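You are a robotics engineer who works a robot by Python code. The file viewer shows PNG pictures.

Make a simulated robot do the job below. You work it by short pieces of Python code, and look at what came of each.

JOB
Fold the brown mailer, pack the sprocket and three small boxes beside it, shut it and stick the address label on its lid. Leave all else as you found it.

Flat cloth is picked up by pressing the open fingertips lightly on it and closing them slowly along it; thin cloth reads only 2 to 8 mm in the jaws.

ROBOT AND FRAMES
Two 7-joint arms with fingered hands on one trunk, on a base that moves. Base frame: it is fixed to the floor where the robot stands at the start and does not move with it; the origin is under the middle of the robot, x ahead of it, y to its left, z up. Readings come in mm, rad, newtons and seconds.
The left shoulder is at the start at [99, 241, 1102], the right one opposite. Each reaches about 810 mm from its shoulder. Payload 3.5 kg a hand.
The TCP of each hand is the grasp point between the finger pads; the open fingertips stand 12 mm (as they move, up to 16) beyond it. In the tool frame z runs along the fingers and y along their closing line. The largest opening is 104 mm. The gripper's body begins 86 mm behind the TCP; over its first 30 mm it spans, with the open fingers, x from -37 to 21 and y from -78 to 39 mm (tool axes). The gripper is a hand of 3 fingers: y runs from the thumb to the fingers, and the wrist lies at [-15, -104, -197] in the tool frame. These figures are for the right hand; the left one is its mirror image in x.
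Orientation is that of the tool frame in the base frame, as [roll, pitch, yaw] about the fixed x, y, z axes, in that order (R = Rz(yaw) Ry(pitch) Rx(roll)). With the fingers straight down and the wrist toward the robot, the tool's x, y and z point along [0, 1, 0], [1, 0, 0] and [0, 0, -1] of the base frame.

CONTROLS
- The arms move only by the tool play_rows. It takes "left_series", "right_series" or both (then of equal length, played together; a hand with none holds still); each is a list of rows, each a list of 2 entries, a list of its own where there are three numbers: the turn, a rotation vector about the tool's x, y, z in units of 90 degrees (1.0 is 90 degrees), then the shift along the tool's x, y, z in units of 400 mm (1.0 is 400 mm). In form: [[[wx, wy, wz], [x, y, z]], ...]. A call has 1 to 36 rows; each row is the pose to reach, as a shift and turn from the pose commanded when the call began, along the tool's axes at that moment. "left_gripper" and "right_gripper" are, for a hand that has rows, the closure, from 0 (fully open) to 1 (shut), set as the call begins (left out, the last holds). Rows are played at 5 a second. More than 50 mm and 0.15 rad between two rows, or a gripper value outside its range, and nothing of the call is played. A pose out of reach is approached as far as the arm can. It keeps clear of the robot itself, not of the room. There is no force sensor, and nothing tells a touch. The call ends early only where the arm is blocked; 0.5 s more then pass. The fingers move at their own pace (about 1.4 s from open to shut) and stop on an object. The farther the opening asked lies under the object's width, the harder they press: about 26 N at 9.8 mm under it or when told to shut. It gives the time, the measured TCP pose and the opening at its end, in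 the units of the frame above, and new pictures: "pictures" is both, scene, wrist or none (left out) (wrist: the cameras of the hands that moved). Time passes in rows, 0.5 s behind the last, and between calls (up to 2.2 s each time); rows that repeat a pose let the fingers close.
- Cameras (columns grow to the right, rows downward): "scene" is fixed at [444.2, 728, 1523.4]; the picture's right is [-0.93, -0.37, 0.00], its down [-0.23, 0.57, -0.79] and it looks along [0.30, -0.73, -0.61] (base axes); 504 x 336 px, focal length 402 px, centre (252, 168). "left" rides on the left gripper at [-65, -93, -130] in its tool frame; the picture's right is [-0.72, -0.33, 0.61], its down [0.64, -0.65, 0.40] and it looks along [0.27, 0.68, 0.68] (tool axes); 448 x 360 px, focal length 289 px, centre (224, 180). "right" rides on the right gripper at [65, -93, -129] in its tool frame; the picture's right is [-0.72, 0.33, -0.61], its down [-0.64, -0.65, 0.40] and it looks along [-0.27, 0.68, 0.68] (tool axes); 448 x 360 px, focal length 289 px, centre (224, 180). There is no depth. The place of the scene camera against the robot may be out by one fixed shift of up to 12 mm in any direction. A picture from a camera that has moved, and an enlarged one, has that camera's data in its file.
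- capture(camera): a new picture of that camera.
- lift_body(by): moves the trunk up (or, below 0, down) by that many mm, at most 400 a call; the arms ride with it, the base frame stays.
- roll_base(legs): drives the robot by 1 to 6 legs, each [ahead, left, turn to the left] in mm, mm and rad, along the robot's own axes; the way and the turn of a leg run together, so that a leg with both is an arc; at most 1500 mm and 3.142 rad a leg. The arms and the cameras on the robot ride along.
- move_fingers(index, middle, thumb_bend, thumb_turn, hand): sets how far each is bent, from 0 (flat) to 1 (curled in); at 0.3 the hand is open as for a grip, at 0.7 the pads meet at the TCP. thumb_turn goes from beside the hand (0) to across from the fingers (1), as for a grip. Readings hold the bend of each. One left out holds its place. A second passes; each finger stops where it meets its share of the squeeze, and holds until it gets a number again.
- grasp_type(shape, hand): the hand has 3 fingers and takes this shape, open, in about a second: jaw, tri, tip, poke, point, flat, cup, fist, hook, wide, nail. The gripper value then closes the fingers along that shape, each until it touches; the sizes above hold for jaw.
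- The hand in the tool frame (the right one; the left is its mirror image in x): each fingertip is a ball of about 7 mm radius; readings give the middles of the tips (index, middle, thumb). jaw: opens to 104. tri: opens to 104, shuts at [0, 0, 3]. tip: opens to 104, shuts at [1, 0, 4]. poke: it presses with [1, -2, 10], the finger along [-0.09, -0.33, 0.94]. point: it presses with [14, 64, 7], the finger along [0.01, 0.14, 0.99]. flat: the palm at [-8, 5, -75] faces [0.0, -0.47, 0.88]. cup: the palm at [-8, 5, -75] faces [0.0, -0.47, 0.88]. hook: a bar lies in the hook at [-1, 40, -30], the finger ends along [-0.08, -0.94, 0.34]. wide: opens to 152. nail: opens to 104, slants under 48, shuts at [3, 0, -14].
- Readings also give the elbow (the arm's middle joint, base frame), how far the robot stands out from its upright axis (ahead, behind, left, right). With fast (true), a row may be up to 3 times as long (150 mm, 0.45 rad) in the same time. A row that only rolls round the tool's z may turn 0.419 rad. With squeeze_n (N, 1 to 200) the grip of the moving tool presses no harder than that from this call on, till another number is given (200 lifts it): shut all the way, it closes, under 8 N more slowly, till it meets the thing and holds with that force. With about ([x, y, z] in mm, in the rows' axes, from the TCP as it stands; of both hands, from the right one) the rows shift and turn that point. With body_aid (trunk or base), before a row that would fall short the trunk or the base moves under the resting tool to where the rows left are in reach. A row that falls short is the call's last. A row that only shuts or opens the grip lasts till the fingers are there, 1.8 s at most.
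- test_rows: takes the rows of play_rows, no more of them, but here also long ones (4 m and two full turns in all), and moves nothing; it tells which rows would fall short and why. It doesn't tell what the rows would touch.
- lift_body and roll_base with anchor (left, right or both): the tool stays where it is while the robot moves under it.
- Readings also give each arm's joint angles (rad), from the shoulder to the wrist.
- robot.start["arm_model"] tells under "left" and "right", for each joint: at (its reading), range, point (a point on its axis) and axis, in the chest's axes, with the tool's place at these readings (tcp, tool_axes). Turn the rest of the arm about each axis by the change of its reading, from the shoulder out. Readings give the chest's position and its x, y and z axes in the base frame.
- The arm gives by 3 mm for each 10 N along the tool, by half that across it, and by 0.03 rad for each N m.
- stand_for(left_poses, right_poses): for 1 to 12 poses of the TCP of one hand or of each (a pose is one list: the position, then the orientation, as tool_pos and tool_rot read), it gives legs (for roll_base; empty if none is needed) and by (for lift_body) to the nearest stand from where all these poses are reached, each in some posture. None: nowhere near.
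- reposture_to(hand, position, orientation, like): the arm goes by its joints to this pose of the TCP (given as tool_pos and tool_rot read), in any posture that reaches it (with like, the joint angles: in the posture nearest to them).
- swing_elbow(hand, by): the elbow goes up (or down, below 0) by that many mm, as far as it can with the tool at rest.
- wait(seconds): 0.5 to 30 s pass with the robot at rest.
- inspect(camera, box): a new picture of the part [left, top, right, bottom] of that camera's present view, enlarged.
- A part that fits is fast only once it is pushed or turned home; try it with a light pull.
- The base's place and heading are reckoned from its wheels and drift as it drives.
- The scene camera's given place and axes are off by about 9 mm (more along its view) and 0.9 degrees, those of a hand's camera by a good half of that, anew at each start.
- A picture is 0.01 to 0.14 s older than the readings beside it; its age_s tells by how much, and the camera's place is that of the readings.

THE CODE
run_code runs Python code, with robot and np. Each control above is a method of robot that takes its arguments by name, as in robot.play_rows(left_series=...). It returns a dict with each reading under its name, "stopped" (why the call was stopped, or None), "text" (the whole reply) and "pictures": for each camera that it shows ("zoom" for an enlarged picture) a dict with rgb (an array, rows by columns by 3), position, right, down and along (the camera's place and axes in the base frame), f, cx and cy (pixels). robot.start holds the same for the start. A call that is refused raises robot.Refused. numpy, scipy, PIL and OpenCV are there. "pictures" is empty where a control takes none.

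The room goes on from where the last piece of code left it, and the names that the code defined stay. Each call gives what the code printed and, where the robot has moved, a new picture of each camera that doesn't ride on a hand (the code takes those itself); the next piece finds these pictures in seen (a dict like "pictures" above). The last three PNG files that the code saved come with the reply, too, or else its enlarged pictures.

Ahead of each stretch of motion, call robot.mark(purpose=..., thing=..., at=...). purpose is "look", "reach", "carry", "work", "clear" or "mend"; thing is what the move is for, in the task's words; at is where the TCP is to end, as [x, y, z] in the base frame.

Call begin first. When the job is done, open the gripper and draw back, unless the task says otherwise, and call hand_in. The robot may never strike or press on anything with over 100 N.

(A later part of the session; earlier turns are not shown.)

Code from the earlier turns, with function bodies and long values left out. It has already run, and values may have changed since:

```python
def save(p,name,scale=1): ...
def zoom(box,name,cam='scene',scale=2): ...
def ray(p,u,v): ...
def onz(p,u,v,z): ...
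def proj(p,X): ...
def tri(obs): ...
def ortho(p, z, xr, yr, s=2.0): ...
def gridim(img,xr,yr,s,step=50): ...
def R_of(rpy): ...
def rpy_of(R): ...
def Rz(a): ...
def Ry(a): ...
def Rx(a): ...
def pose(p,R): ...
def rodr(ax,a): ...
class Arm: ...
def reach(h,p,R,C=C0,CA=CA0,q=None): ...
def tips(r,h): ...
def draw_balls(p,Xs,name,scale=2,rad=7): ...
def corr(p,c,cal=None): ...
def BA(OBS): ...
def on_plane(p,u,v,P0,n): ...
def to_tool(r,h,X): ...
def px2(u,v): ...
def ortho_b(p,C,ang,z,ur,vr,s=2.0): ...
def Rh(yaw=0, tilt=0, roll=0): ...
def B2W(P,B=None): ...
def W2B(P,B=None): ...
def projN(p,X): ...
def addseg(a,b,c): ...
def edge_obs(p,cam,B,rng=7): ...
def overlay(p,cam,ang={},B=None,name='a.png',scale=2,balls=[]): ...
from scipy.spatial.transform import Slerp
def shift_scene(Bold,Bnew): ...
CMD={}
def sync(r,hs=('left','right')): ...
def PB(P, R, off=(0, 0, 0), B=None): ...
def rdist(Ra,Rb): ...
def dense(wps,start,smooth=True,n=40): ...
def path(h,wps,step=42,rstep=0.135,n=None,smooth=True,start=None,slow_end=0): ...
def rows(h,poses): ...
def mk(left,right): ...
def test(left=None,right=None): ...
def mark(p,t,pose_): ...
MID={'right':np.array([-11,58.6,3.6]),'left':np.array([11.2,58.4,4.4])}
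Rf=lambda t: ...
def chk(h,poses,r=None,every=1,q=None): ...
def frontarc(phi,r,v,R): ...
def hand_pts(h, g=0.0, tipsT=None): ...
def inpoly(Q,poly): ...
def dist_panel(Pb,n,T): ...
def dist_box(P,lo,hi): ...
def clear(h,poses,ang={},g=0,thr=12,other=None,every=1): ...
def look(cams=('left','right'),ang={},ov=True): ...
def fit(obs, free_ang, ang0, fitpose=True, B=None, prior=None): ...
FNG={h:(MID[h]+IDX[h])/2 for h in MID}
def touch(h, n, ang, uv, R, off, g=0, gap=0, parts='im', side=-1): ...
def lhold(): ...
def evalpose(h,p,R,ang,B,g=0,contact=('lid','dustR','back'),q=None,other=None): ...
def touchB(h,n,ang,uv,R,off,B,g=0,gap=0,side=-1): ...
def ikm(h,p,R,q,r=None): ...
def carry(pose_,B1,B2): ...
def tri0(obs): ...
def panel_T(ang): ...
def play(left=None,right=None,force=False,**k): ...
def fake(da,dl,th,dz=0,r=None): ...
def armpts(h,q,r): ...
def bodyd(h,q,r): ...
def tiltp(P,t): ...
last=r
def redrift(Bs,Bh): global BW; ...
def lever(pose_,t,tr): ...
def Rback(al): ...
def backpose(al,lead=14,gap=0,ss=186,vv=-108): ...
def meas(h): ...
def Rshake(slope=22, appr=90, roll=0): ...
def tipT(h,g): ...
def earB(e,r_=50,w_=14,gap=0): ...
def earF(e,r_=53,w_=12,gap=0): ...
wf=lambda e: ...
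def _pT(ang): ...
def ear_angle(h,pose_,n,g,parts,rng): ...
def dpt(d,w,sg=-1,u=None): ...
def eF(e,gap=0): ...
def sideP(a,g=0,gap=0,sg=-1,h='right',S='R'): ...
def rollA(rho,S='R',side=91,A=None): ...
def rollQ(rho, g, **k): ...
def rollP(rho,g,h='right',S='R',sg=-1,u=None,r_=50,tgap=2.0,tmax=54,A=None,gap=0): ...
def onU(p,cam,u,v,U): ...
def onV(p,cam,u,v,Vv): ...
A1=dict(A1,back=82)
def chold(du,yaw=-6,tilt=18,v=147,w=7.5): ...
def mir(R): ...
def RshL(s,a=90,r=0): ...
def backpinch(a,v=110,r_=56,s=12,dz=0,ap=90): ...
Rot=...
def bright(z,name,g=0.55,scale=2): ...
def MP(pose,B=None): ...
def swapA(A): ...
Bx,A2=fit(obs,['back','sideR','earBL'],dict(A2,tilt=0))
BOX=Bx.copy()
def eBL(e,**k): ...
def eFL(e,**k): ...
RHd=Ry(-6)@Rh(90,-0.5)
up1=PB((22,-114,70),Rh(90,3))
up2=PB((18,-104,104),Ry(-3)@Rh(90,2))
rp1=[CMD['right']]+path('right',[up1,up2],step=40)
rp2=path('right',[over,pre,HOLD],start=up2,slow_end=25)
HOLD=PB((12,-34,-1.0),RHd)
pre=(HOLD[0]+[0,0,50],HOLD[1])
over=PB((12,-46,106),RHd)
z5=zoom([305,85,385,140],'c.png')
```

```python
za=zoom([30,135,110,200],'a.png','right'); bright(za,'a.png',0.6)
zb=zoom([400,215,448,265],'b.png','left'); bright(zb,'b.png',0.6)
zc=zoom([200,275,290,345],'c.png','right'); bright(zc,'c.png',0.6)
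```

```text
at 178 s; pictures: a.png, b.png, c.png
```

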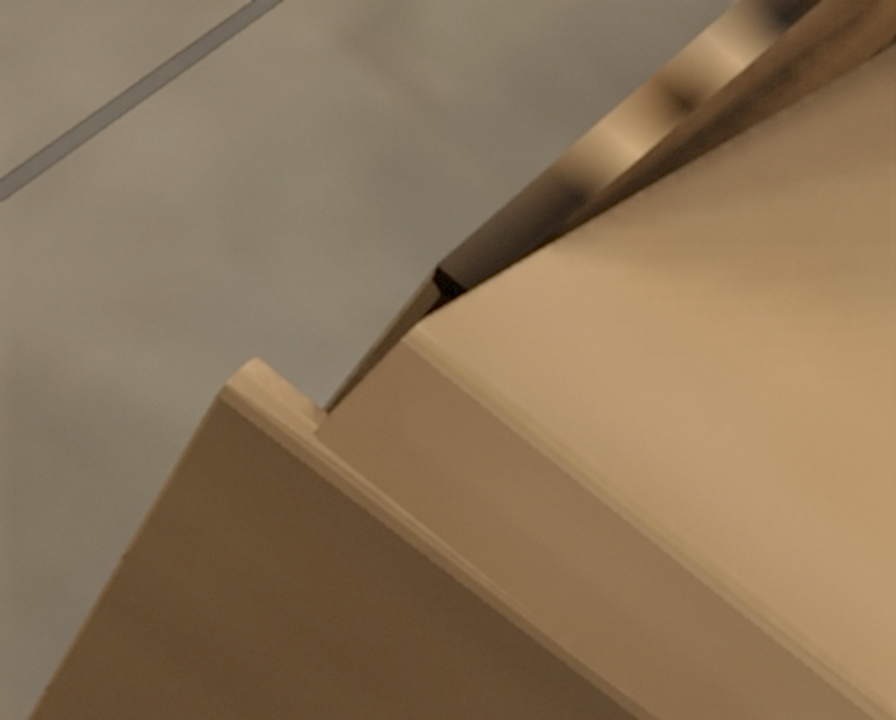

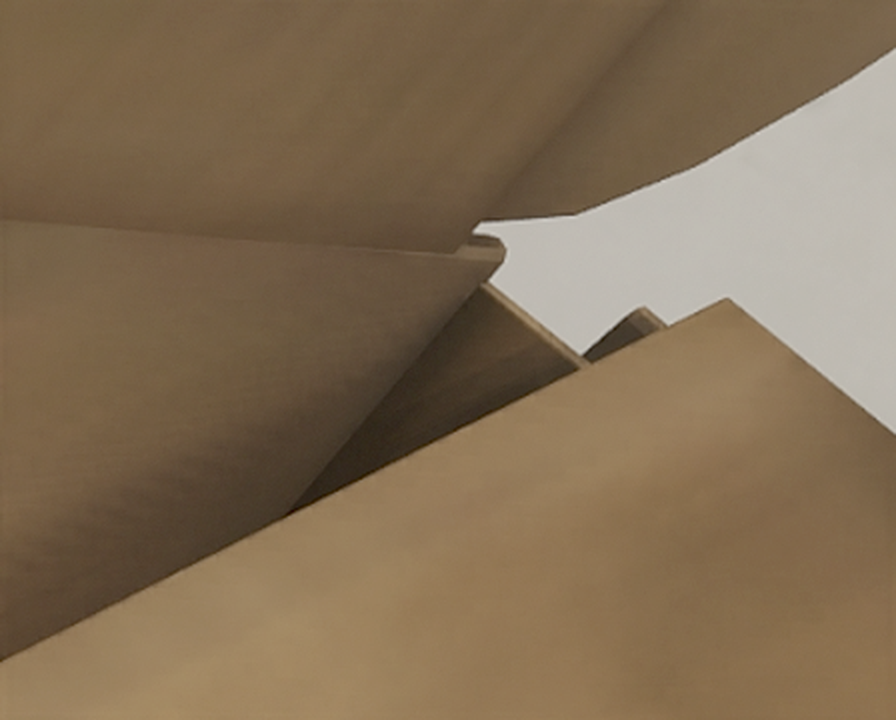

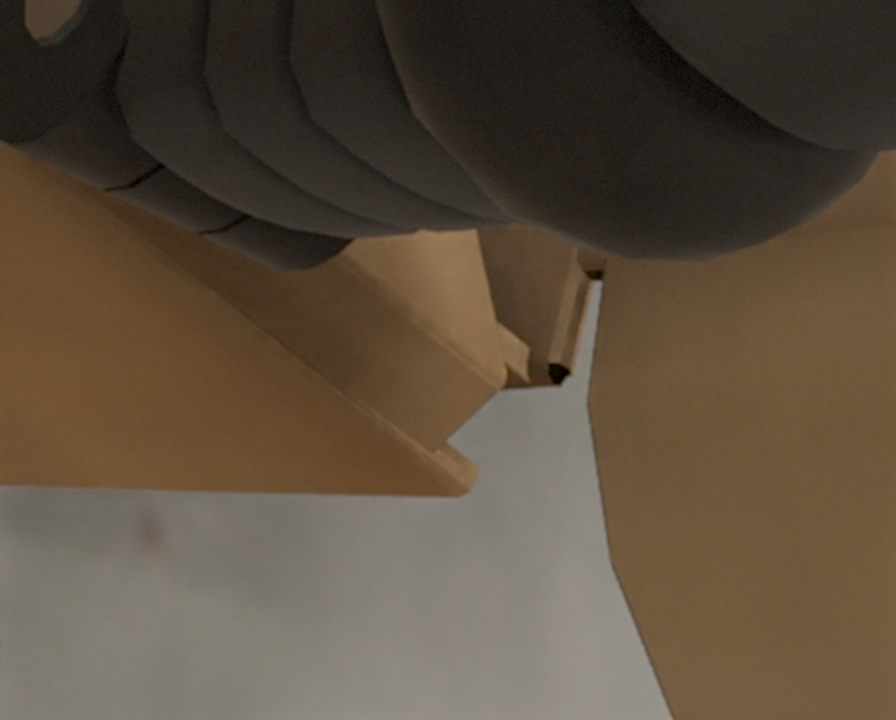

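```python
def U(z,cam,x,y,u):
    o,d=ray(corr(z,cam),x/2,y/2); ob=W2B(o); db=Rz(-BOX[2])@d; return ob+db*(u-ob[0])/db[0]
def seg(z,cam,a,b,u):
    p=U(z,cam,*a,u); q=U(z,cam,*b,u); d=q-p; print(p[1:].round(1),q[1:].round(1),'len %.1f ang %.1f'%(np.linalg.norm(d),np.degrees(np.arctan2(d[1],d[2]))))
seg(za,'right',(30,718),(220,395),-77.5); seg(za,'right',(316,432),(404,342),-73.5); seg(za,'right',(415,325),(896,45),-73.5)
seg(zc,'right',(0,485),(465,496),77.5); seg(zc,'right',(432,452),(501,388),73.5); seg(zc,'right',(505,370),(476,232),73.5)
```

```text
[-125.8   27.2] [-130.3   78.3] len 51.2 ang -5.0
[-129.3   79.2] [-125.3   83.4] len 5.8 ang 43.3
[-125.6   85.6] [-41.3  19.3] len 107.3 ang 128.2
[-122.4   18.9] [-127.6   74.5] len 55.9 ang -5.4
[-126.7   74.7] [-122.7   79.9] len 6.6 ang 37.6
[-121.4   79.8] [-110.1   73.1] len 13.1 ang 120.8
at 178 s; pictures: none, as the robot has not moved
```

```python
A3=dict(A2,back=88); A1['back']=88
P0=rollP(121,0.46,u=27,tgap=-3.5,tmax=27); P1=rollP(137,0.55,u=27,tgap=-1,tmax=22); P2=rollP(152,0.66,u=27,tgap=-1,tmax=10); P3=PB((26,-115.5,28),Rh(90,4))
rp=path('right',[PB((24,-102,78),Rh(90,14)),P0],step=30,slow_end=20)
clear('right',rp,dict(A3,sideR=85,stripR=45,rollR=85),g=0.46,thr=8)
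def topP(u,v,w,t=14,h='left',yaw=-90,ry=0): return PB((u,v,w),Ry(ry)@Rh(yaw,t),FNG[h])
for u,t,ry in ((-10,14,0),(-14,14,0),(-10,25,0),(-10,20,-8)):
    TP=topP(u,-113,88,t,ry=ry); print(u,t,ry,W2B(TP[0]+np.array(tipT('left',0))@TP[1].T).round().tolist()); clear('left',[TP],A3,g=0,thr=20,other=([P3],0.93))
lp=path('left',[PB((70,175,85),RshL(25)),PB((10,150,125),Slerp([0,1],Rot.from_matrix([RshL(25),Rh(-90,14)]))([0.5]).as_matrix()[0]),topP(-12,-70,125),topP(-12,-113,110),topP(-12,-113,88)])
test(left=lp); chk('left',lp,every=2)
```

```text
rho 121 tilt 27 F [ 27. -65.  57.] T [  24. -128.   26.]
 rho 137 tilt 22 F [ 27. -72.  45.] T [  24. -129.   23.]
 rho 152 tilt 10 F [ 27. -82.  36.] T [  25. -131.   28.]
r 0 ['sideR/t 5', 'stripR/t 5']
r 1 ['sideR/t 2', 'stripR/t 4']
r 2 ['earBR/t 8', 'sideR/t 0', 'stripR/t 8']
r 3 ['earBR/t 5', 'sideR/t -2', 'rollR/m 5']
-10 14 0 [[-19.0, -113.0, 88.0], [-2.0, -114.0, 88.0], [-13.0, 2.0, 61.0]]
l 0 ['earFR/i 14', 'sideR/m 5', 'stripR/m 3', 'rollR/m 4', 'hand/m -8']
-14 14 0 [[-23.0, -113.0, 88.0], [-6.0, -114.0, 88.0], [-17.0, 2.0, 61.0]]
l 0 ['earFR/i 12', 'sideR/m 5', 'stripR/m 3', 'rollR/m 4', 'hand/m -4']
-10 25 0 [[-19.0, -113.0, 88.0], [-2.0, -113.0, 88.0], [-13.0, -6.0, 40.0]]
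l 0 ['earFR/i 14', 'sideR/m 5', 'stripR/m 3', 'rollR/m 5', 'hand/m -8']
-10 20 -8 [[-19.0, -113.0, 87.0], [-2.0, -113.0, 89.0], [-7.0, -2.0, 49.0]]
l 0 ['earFR/i 13', 'sideR/i 4', 'stripR/i 2', 'rollR/i 3', 'hand/m -3']
TEST 17 0 every row is in reach
left fingertips at the last pose, as now bent (base frame): [[547.0, -321.0, 930.0], [561.0, -318.0, 930.0], [551.0, -308.0, 928.0]]
0 tcp [ 78. 147.  69.] wrist [-25. 337. 126.] elb [-280.  429.  199.] q [ 0.47  0.67 -0.75  1.45  2.09 -0.47 -0.13] m0.78 j5 
2 tcp [ 58. 175.  96.] wrist [-32. 366. 168.] elb [-295.  451.  212.] q [ 0.43  0.76 -0.62  1.59  1.91 -0.6  -0.03] m0.93 j4 
4 tcp [ 36. 171. 112.] wrist [-30. 368. 192.] elb [-298.  446.  206.] q [ 0.4   0.73 -0.5   1.64  1.83 -0.79 -0.18] m0.87 j4 
6 tcp [ 18. 161. 122.] wrist [-24. 360. 215.] elb [-292.  440.  203.] q [ 0.42  0.7  -0.46  1.69  1.77 -0.94 -0.32] m0.82 j4 
8 tcp [  9. 146. 125.] wrist [-12. 340. 233.] elb [-275.  431.  203.] q [ 0.48  0.66 -0.48  1.7   1.72 -1.06 -0.47] m0.81 j4 
10 tcp [  2. 111. 124.] wrist [ -2. 296. 250.] elb [-251.  415.  204.] q [ 0.57  0.6  -0.58  1.73  1.62 -1.12 -0.57] m0.79 j4 
12 tcp [ -6.  58. 121.] wrist [  2. 228. 266.] elb [-219.  389.  208.] q [ 0.68  0.5  -0.74  1.75  1.5  -1.13 -0.62] m0.77 j4 
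14 tcp [-14.  -4. 115.] wrist [  1. 148. 279.] elb [-182.  351.  218.] q [ 0.82  0.37 -0.93  1.72  1.37 -1.13 -0.67] m0.77 j2 
16 tcp [-15. -56.  77.] wrist [  0.  93. 244.] elb [-173.  311.  212.] q [ 0.83  0.24 -1.05  1.57  1.3  -1.03 -0.7 ] m0.64 j2
at 178 s; pictures: scene
```

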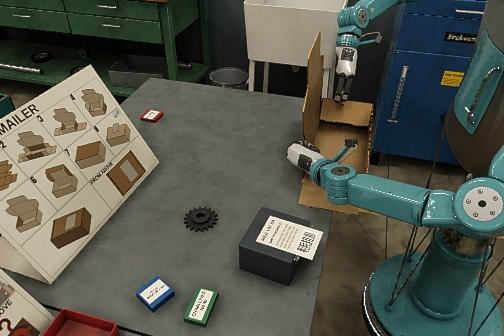

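```python
Bz=Rz(BOX[2]); pL,RL=CMD['left']
TL=(pL+Bz@np.array([-7.5,0,-3.5]),Bz@Ry(-3.5)@Bz.T@RL)
rp=path('right',[PB((24,-106,78),Rh(90,14)),P0],step=30,slow_end=20)
lp=[(pL+[0,0,-3.5],RL)]+path('left',[TL],n=2,start=(pL+[0,0,-3.5],RL))
mark('mend','brown mailer: right roll-over',P0)
r=play(left=lp,right=rp,rg=0.46)
V=look(('left','right'),dict(A3,sideR=90,stripR=45,rollR=85)); z3=zoom([350,200,448,330],'c.png','left')
```

```text
left n 3 tcpB [ 76.39 108.98  56.4 ] errB [ 1.51 -0.79  5.86] rot err 0.008 open 0.0 tipsB [[82.0, 104.2, 61.2], [81.3, 108.2, 47.4], [69.1, 107.9, 54.1]] q [0.45, 0.557, -0.754, 1.375, 2.26, -0.449, -0.428]
right n 4 tcpB [ 23.84 -99.34  42.3 ] errB [-0.66 -1.74 -2.35] rot err 0.006 open 56.4 tipsB [[18.3, -66.5, 54.7], [35.2, -67.0, 55.2], [23.6, -131.4, 22.8]] q [0.866, 0.846, -1.246, 1.482, -0.815, 0.813, 1.55]
at 180 s; pictures: scene, a.png, b.png, c.png
```

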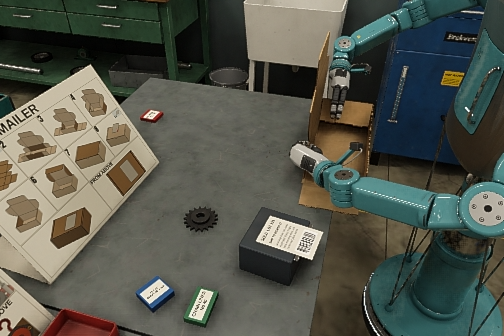

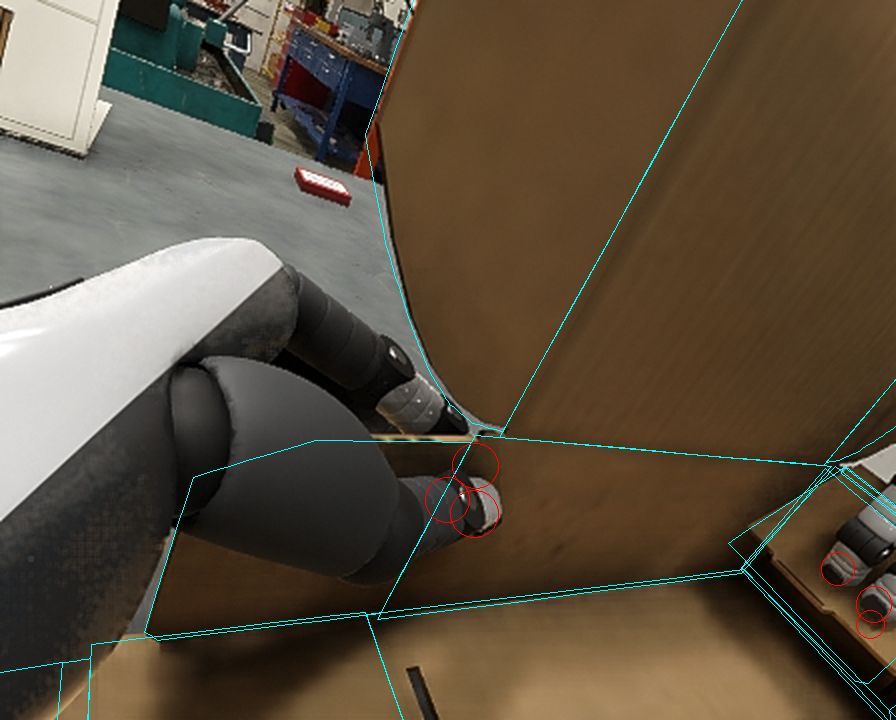

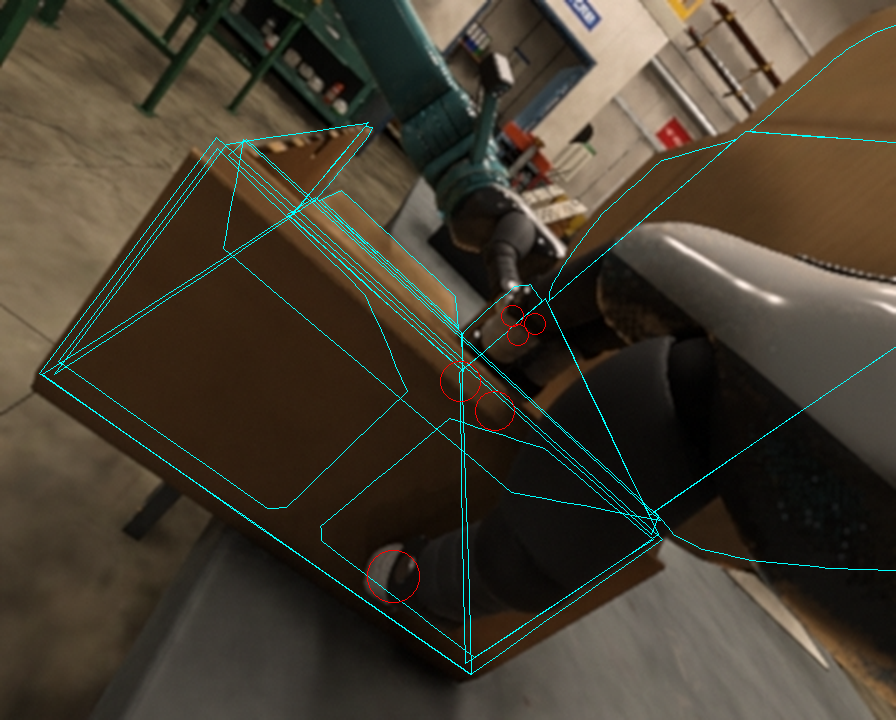

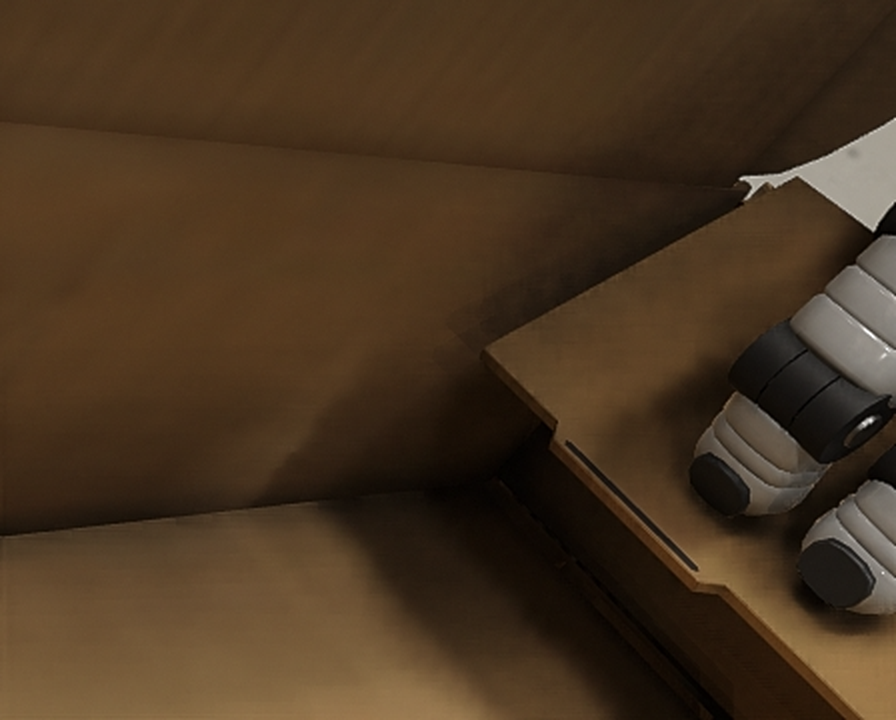

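```python
def shB(p,d): return (p[0]+Rz(BOX[2])@np.array(d,float),p[1])
mark('work','brown mailer: right roll-over',P3)
r=play(right=[shB(P0,(0,5,1.5))])
r=play(right=path('right',[shB(P1,(0,2.5,1.5))],n=1),rg=0.55)
r=play(right=path('right',[shB(P2,(0,2.5,1))],n=2),rg=0.66)
assert r['right_opening']<38
r=play(right=path('right',[shB(P3,(1,-0.5,0))],n=3),rg=1.0)
A3.update(sideR=90.5,stripR=80,rollR=99)
V=look(('left','right'),A3); z3=zoom([372,275,448,360],'c.png','left'); bright(z3,'c.png')
```

```text
right n 1 tcpB [ 23.77 -94.5   45.3 ] errB [-0.73 -1.9  -0.85] rot err 0.007 open 58.0 tipsB [[18.2, -61.6, 57.6], [35.1, -62.1, 58.0], [22.4, -127.9, 25.3]] q [0.873, 0.841, -1.253, 1.492, -0.826, 0.801, 1.566]
right n 1 tcpB [ 23.95 -99.25  36.2 ] errB [-0.55 -0.29 -2.49] rot err 0.008 open 44.8 tipsB [[17.8, -73.4, 42.3], [35.3, -71.9, 42.8], [22.7, -127.7, 21.1]] q [0.929, 0.848, -1.319, 1.517, -0.918, 0.771, 1.662]
right n 2 tcpB [  22.48 -105.33   33.2 ] errB [-2.02 -1.42 -3.15] rot err 0.003 open 29.9 tipsB [[16.1, -89.5, 33.3], [33.2, -85.7, 33.5], [21.9, -126.0, 28.1]] q [1.098, 0.846, -1.492, 1.602, -1.168, 0.731, 1.977]
right n 3 tcpB [  25.2  -116.39   29.1 ] errB [-1.8  -0.39  1.1 ] rot err 0.003 open 13.2 tipsB [[18.8, -108.6, 27.9], [36.6, -107.9, 28.4], [23.1, -127.6, 27.8]] q [1.166, 0.829, -1.56, 1.606, -1.279, 0.754, 2.1]
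at 184 s; pictures: scene, a.png, b.png, c.png
```

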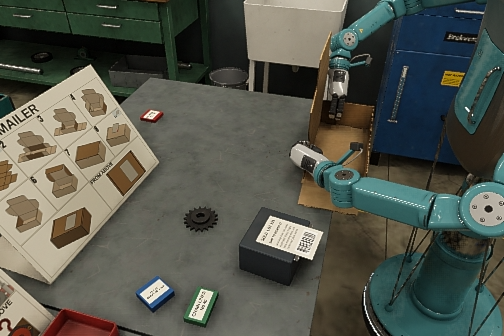

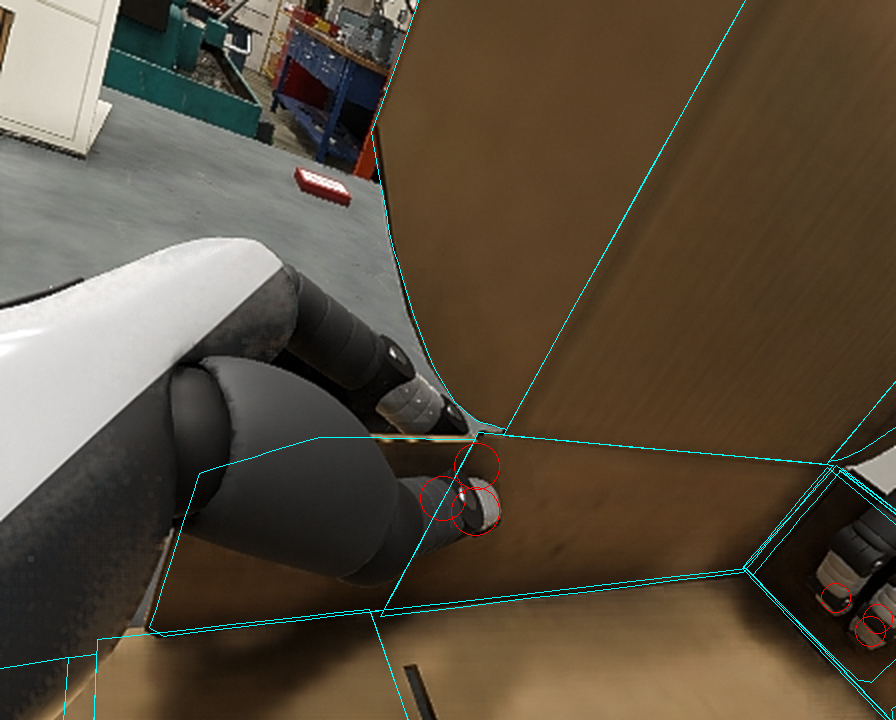

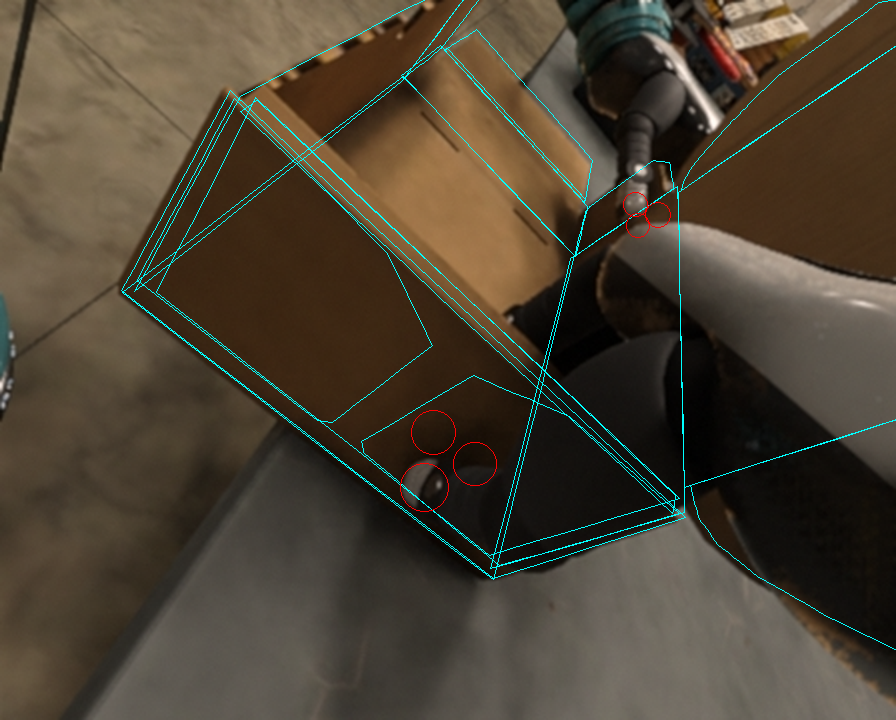

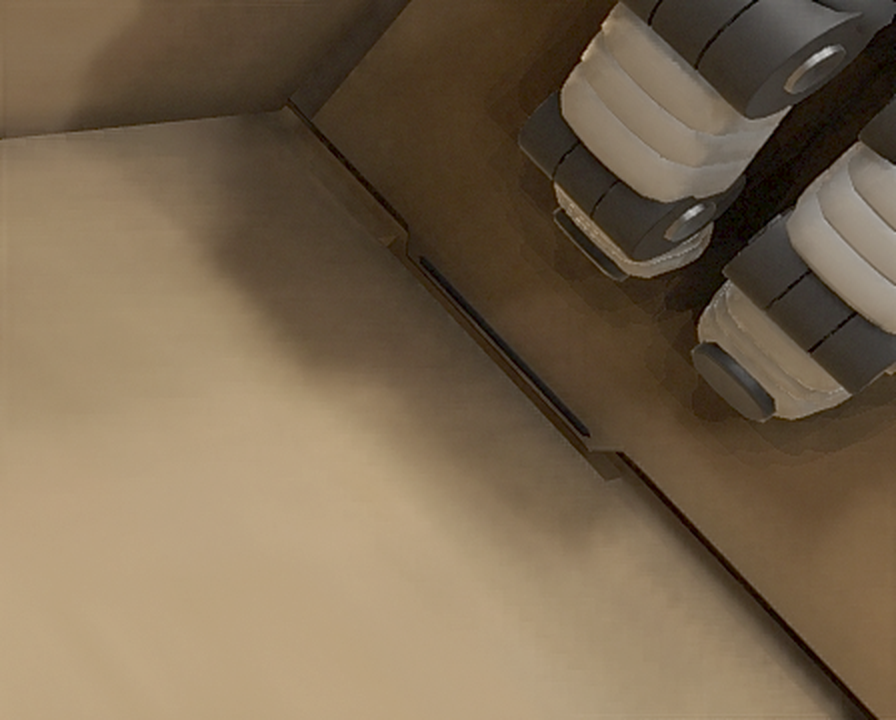

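```python
def slp(Ra,Rb,t): return Slerp([0,1],Rot.from_matrix([Ra,Rb]))([t]).as_matrix()[0]
RT=Ry(-3)@Rh(-90,16); UT=-27
TP1=PB((UT,-114,100),RT,FNG['left'])
lp=[CMD['left']]+path('left',[PB((74,196,82),RshL(24)),PB((5,190,112),slp(RshL(24),RT,0.4)),PB((UT,60,118),slp(RshL(24),RT,0.85)),PB((UT,-95,116),RT,FNG['left']),TP1],step=45,slow_end=20)
clear('left',lp,A3,g=[0.8,0.5,0.3]+[0]*30,thr=12,other=([CMD['right']],0.93)); test(left=lp)
clear('left',[PB((UT,-114,86),RT,FNG['left'])],A3,g=0,thr=12,other=([CMD['right']],0.93))
```

```text
l 0 ['back/i 4', 'earBL/palm2 4']
l 5 ['dustL/i 7']
l 6 ['dustL/i 2']
l 7 ['dustL/m 5']
l 8 ['dustL/m 10']
TEST 18 0 every row is in reach
left fingertips at the last pose, as now bent (base frame): [[533.0, -324.0, 940.0], [548.0, -320.0, 940.0], [537.0, -311.0, 938.0]]
l 0 ['earFR/i 8', 'sideR/i 3', 'stripR/i 0', 'rollR/i 1', 'hand/m 12']
at 184 s; pictures: scene
```

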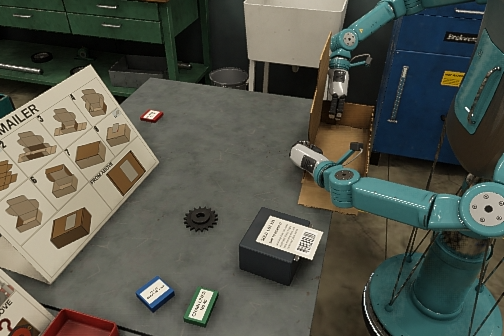

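```python
lp=[CMD['left']]+path('left',[PB((66,200,78),RshL(22)),PB((-5,208,105),slp(RshL(22),RT,0.3)),PB((UT-8,60,120),slp(RshL(22),RT,0.85)),PB((UT,-95,116),RT,FNG['left']),TP1],step=45,slow_end=20)
clear('left',lp,A3,g=[0.8,0.5,0.3]+[0]*30,thr=14,other=([CMD['right']],0.93)); test(left=lp)
```

```text
l 0 ['back/i 4', 'earBL/palm2 4']
l 16 ['hand/m 14']
l 17 ['hand/m 13']
TEST 18 0 every row is in reach
left fingertips at the last pose, as now bent (base frame): [[533.0, -324.0, 940.0], [548.0, -320.0, 940.0], [537.0, -311.0, 938.0]]
at 184 s; pictures: scene
```

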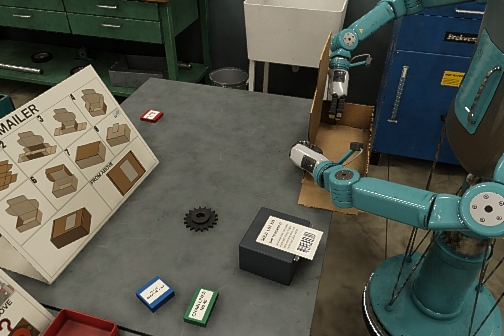

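```python
mark('reach','brown mailer: top of right wall',TP1)
r=play(left=lp,lg=0.0)
V=look(('left','right'),A3); z5=zoom([305,75,385,140],'c.png'); bright(z5,'c.png',0.6)
```

```text
left n 18 tcpB [-28.71 -57.38  88.5 ] errB [ 0.28 -0.19  1.11] rot err 0.002 open 96.8 tipsB [[-36.2, -114.8, 101.6], [-18.7, -115.4, 101.9], [-28.0, 0.5, 71.1]] q [0.897, 0.328, -1.19, 1.693, 1.312, -0.881, -0.62]
at 195 s; pictures: scene, a.png, b.png, c.png
```

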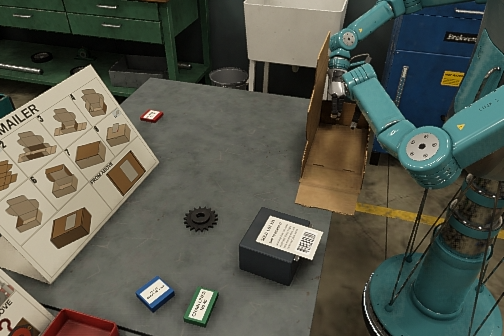

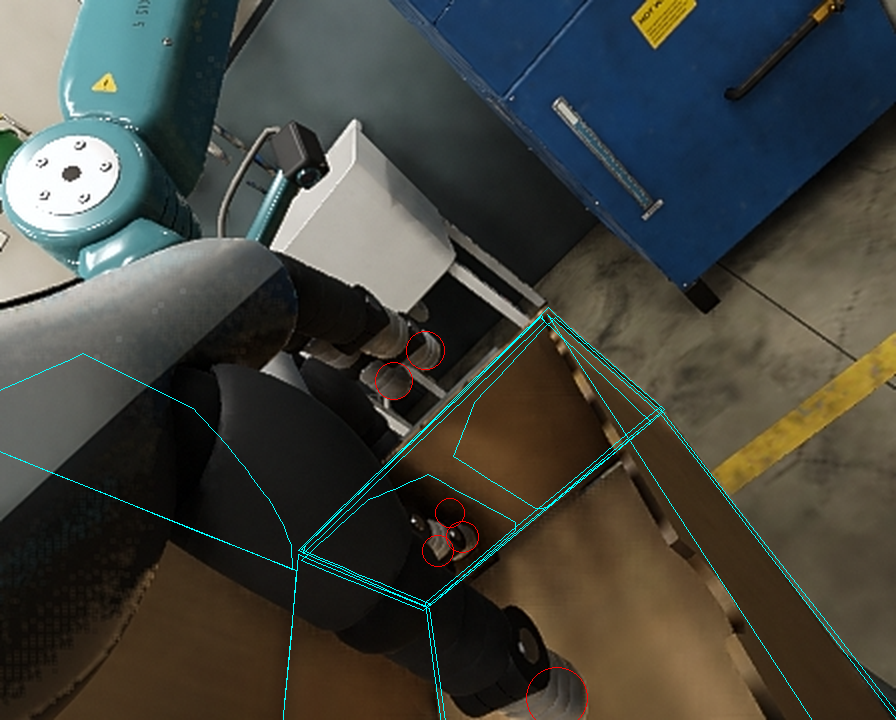

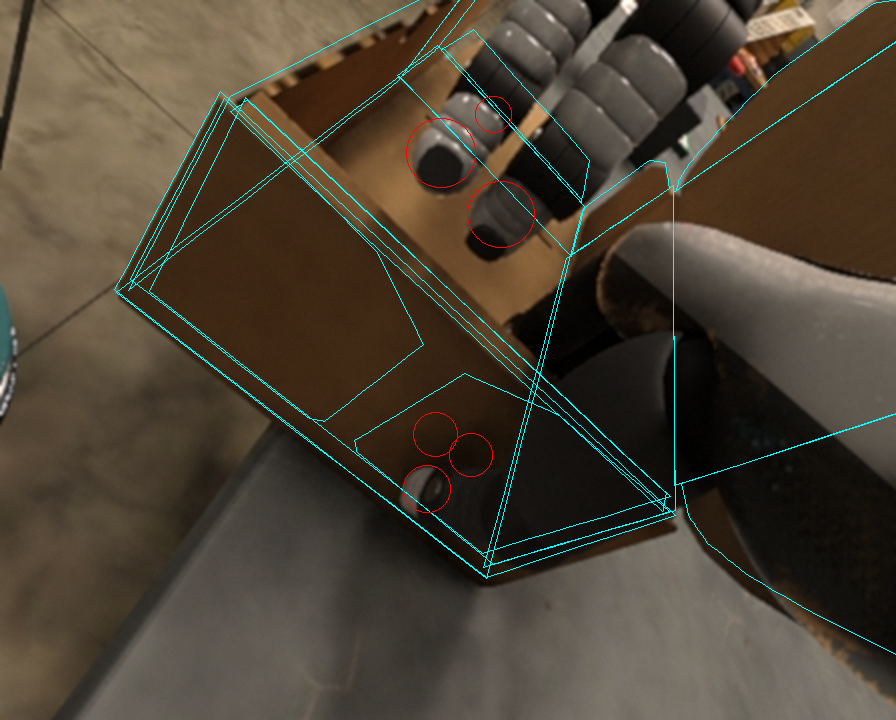

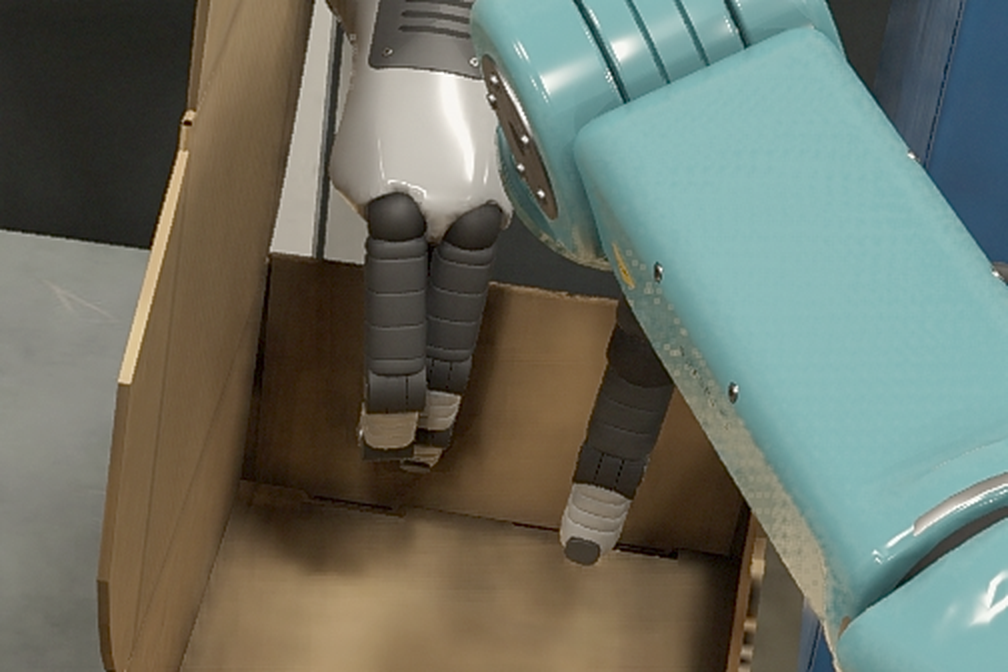

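```python
print(last['text']); print(W2B(tips(last,'right')).round(1).tolist(), W2B(meas('right')[0])-W2B(CMD['right'][0]))
za=zoom([95,25,175,90],'a.png','right'); bright(za,'a.png',0.6)
zb=zoom([230,135,340,265],'b.png','left'); bright(zb,'b.png',0.6)
```

```text
clock: 193.2
left_tool_pos: [537.6, -316.6, 941.3]
left_tool_rot: [2.862, -0.054, 0.109]
left_opening: 96.8
left_shape: jaw
left_bend: [0.31, 0.3, 0.33, 0.97]
left_fingertips: [[-6.8, 58.9, 2.9], [10.7, 59.3, 3.7], [-0.2, -60.4, 0.8]]
left_joint angles: [0.897, 0.328, -1.19, 1.693, 1.312, -0.881, -0.62]
left_elbow: [359.7, 58.9, 1079.0]
right_tool_pos: [599.8, -367.3, 882.9]
right_tool_rot: [3.072, 0.001, -3.031]
right_opening: 11.2
right_shape: jaw
right_bend: [0.71, 0.71, 0.65, 1.0]
right_fingertips: [[5.4, 7.2, 2.5], [-7.6, 7.4, -0.6], [0.8, -11.3, 1.8]]
right_joint angles: [1.189, 0.826, -1.588, 1.604, -1.265, 0.745, 2.098]
right_elbow: [469.6, -686.3, 1174.0]
left joints allow a turn about the tool's z of: [2.793, -1.745]
trunk travel left (down, up): [-370.0, 385.0]
robot x, y, heading: [148.8, -300.0, 0.176]
stands out: [496.0, 240.0, 379.0, 508.0]
chest position: [171.9, -290.3, 1276.2]
chest axes: [[0.9822, 0.1705, -0.0782], [-0.1711, 0.9853, -0.0002], [0.077, 0.0135, 0.9969]]
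[[22.2, -107.2, 28.1], [35.2, -107.2, 31.2], [26.8, -125.7, 27.5]] [0.61 1.46 2.1 ]
at 198 s; pictures: a.png, b.png
```

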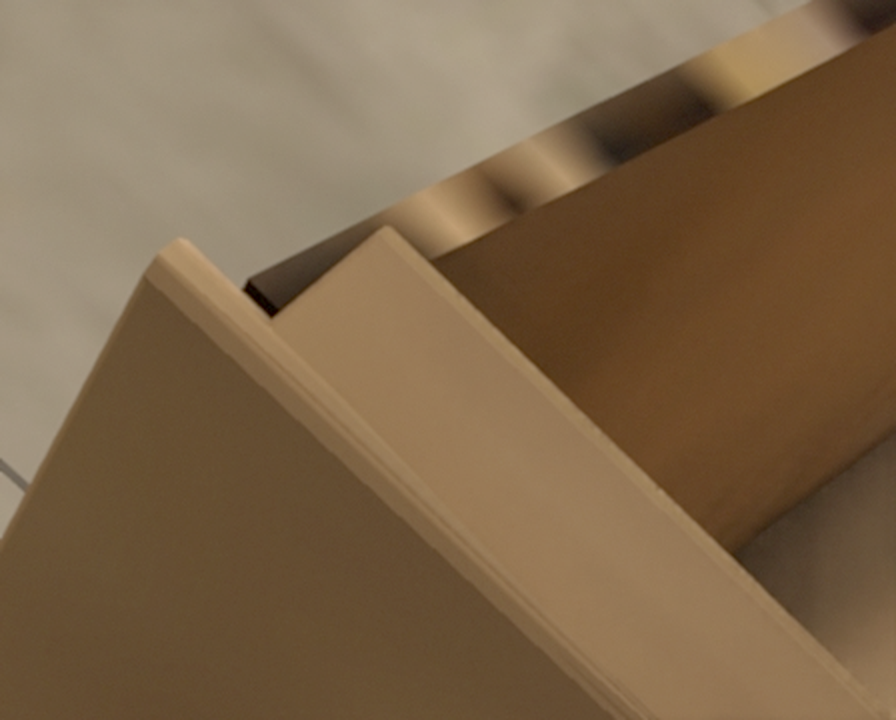

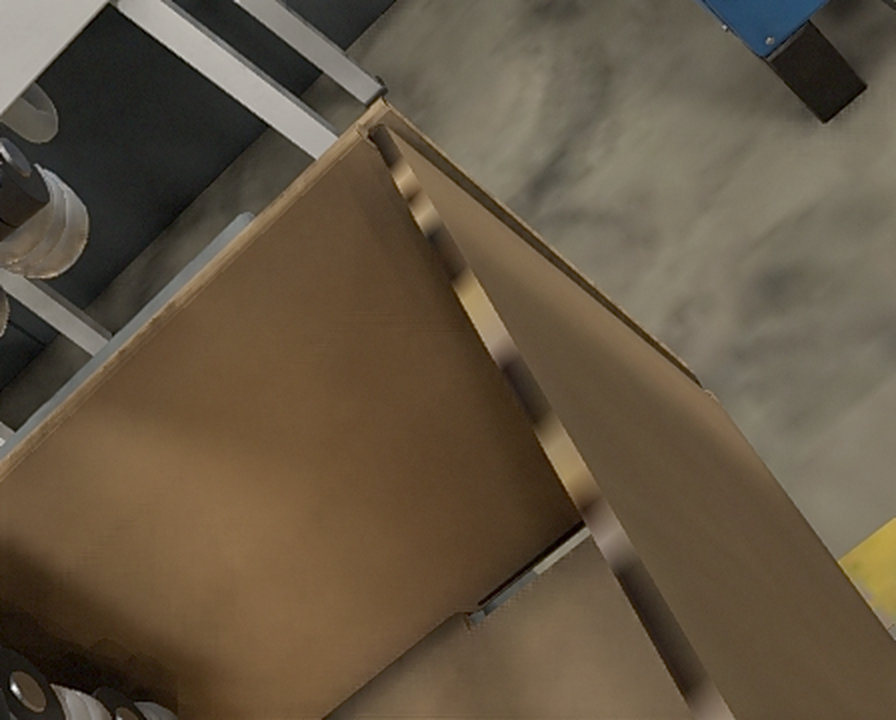

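```python
seg(za,'right',(0,552),(150,268),-77.5); seg(za,'right',(272,320),(384,228),-73.5)
print(U(zb,'left',362,128,-73.5),U(zb,'left',385,100,-77.5))
def T2(a,ca,pa,b,cb,pb):
    o1,d1=ray(corr(a,ca),pa[0]/2,pa[1]/2); o2,d2=ray(corr(b,cb),pb[0]/2,pb[1]/2)
    t=np.linalg.lstsq(np.c_[d1,-d2],o2-o1,rcond=None)[0]; X1=o1+d1*t[0]; X2=o2+d2*t[1]; return (X1+X2)/2,np.linalg.norm(X1-X2)
X,e=T2(za,'right',(386,230),zb,'left',(362,128)); print(W2B(X),e)
X,e=T2(za,'right',(175,242),zb,'left',(385,102)); print(W2B(X),e)
```

```text
[-115.4   55.9] [-115.3   71.9] len 16.1 ang 0.2
[-113.1   72.5] [-106.8   74.9] len 6.8 ang 68.8
[ -73.5  -113.35   78.84] [ -77.5  -119.07   76.03]
[ -72.64 -112.79   78.96] 1.8788447351340047
[ -76.74 -118.47   75.99] 1.2855391051560208
at 198 s; pictures: none, as the robot has not moved
```

```python
TP2=PB((UT,-113,75),RT,FNG['left'])
mark('work','brown mailer: top of right wall',TP2)
r=play(left=path('left',[TP2],n=4),right=path('right',[shB(CMD['right'],(0,0,-2))],n=4))
V=look(('left','right'),A3,ov=False)
za=zoom([95,25,175,90],'b.png','right'); bright(za,'b.png',0.6)
zb=zoom([230,155,350,305],'c.png','left'); bright(zb,'c.png',0.6)
seg(za,'right',(272,320),(384,228),-73.5)
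```

```text
left n 4 tcpB [-29.67 -57.88  69.4 ] errB [-0.68 -1.69  7.01] rot err 0.019 open 99.1 tipsB [[-35.8, -116.4, 84.8], [-19.0, -118.7, 85.2], [-28.9, -0.4, 50.9]] q [0.857, 0.326, -1.196, 1.649, 1.33, -0.84, -0.696]
right n 4 tcpB [  27.86 -115.97   30.5 ] errB [0.86 0.03 4.5 ] rot err 0.008 open 10.8 tipsB [[20.5, -109.4, 28.3], [39.5, -108.4, 31.3], [26.0, -126.4, 28.3]] q [1.183, 0.829, -1.585, 1.604, -1.264, 0.74, 2.091]
[-114.5   73.5] [-108.1   76. ] len 6.8 ang 68.5
at 200 s; pictures: scene, a.png, b.png, c.png
```

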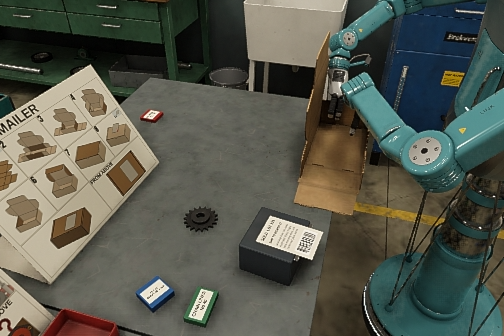

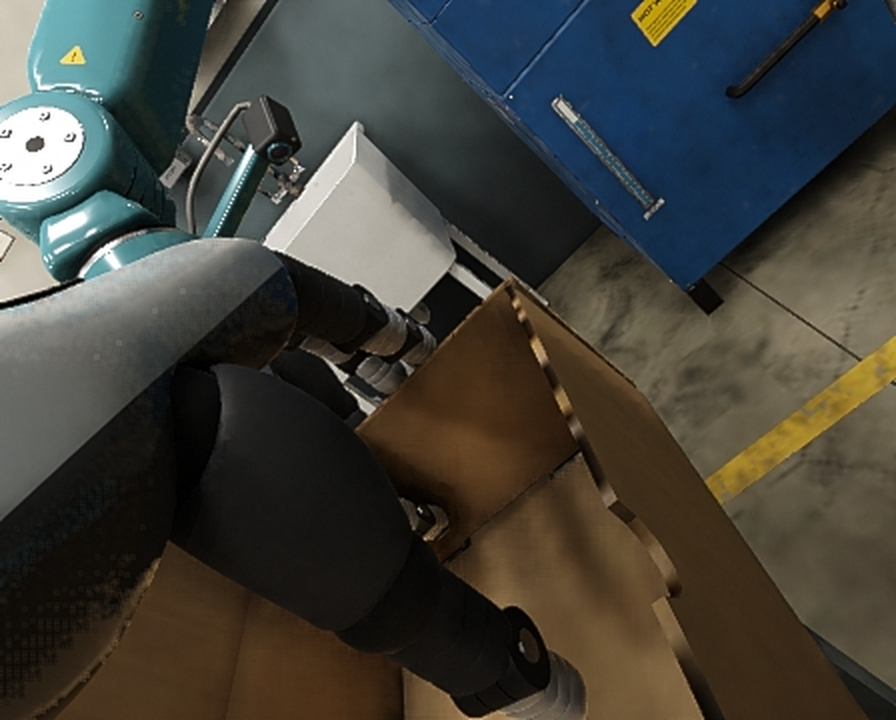

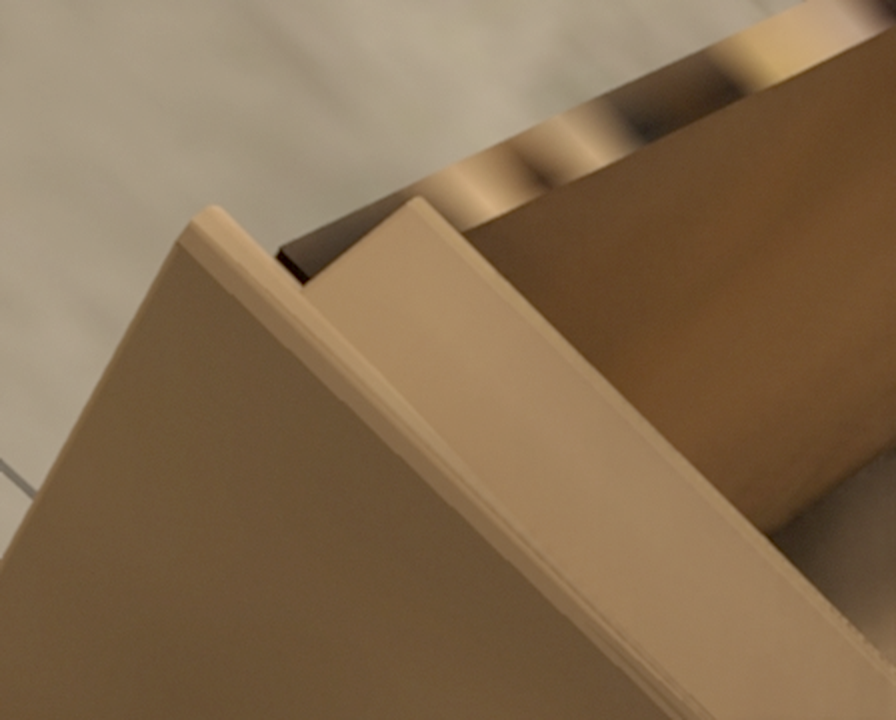

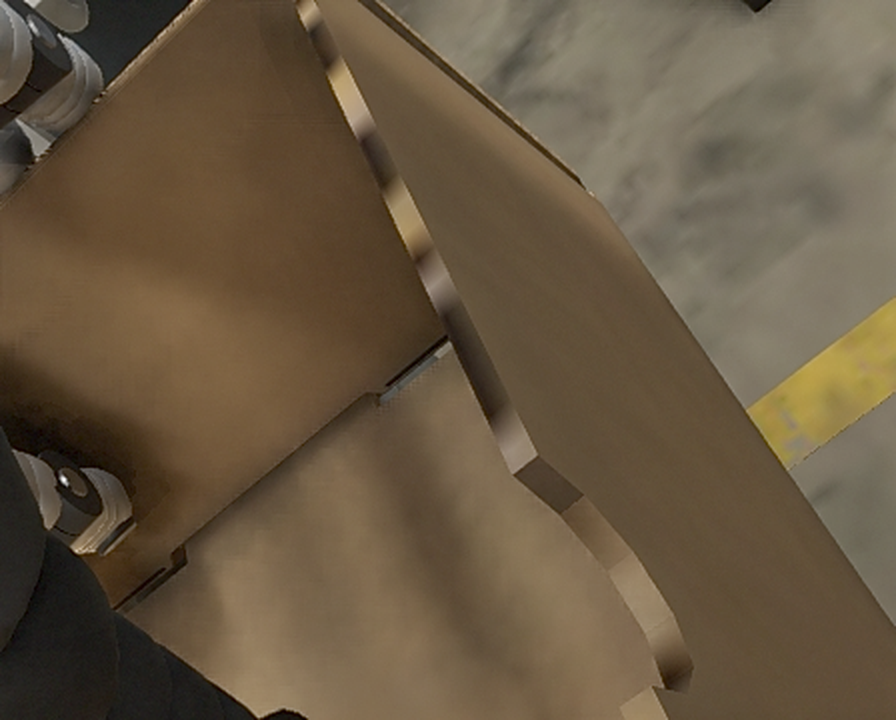

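```python
zb=zoom([262,218,302,250],'a.png','left'); bright(zb,'a.png',0.6)
zc=zoom([208,258,248,290],'b.png','left'); bright(zc,'b.png',0.6)
zd=zoom([170,60,280,150],'c.png','right'); bright(zd,'c.png',0.6)
print(zb['f'],zc['f'],W2B(corr(zb,'left')['position']))
```

```text
3238.6 3238.6 [-104.43   71.13  167.41]
at 200 s; pictures: a.png, b.png, c.png
```

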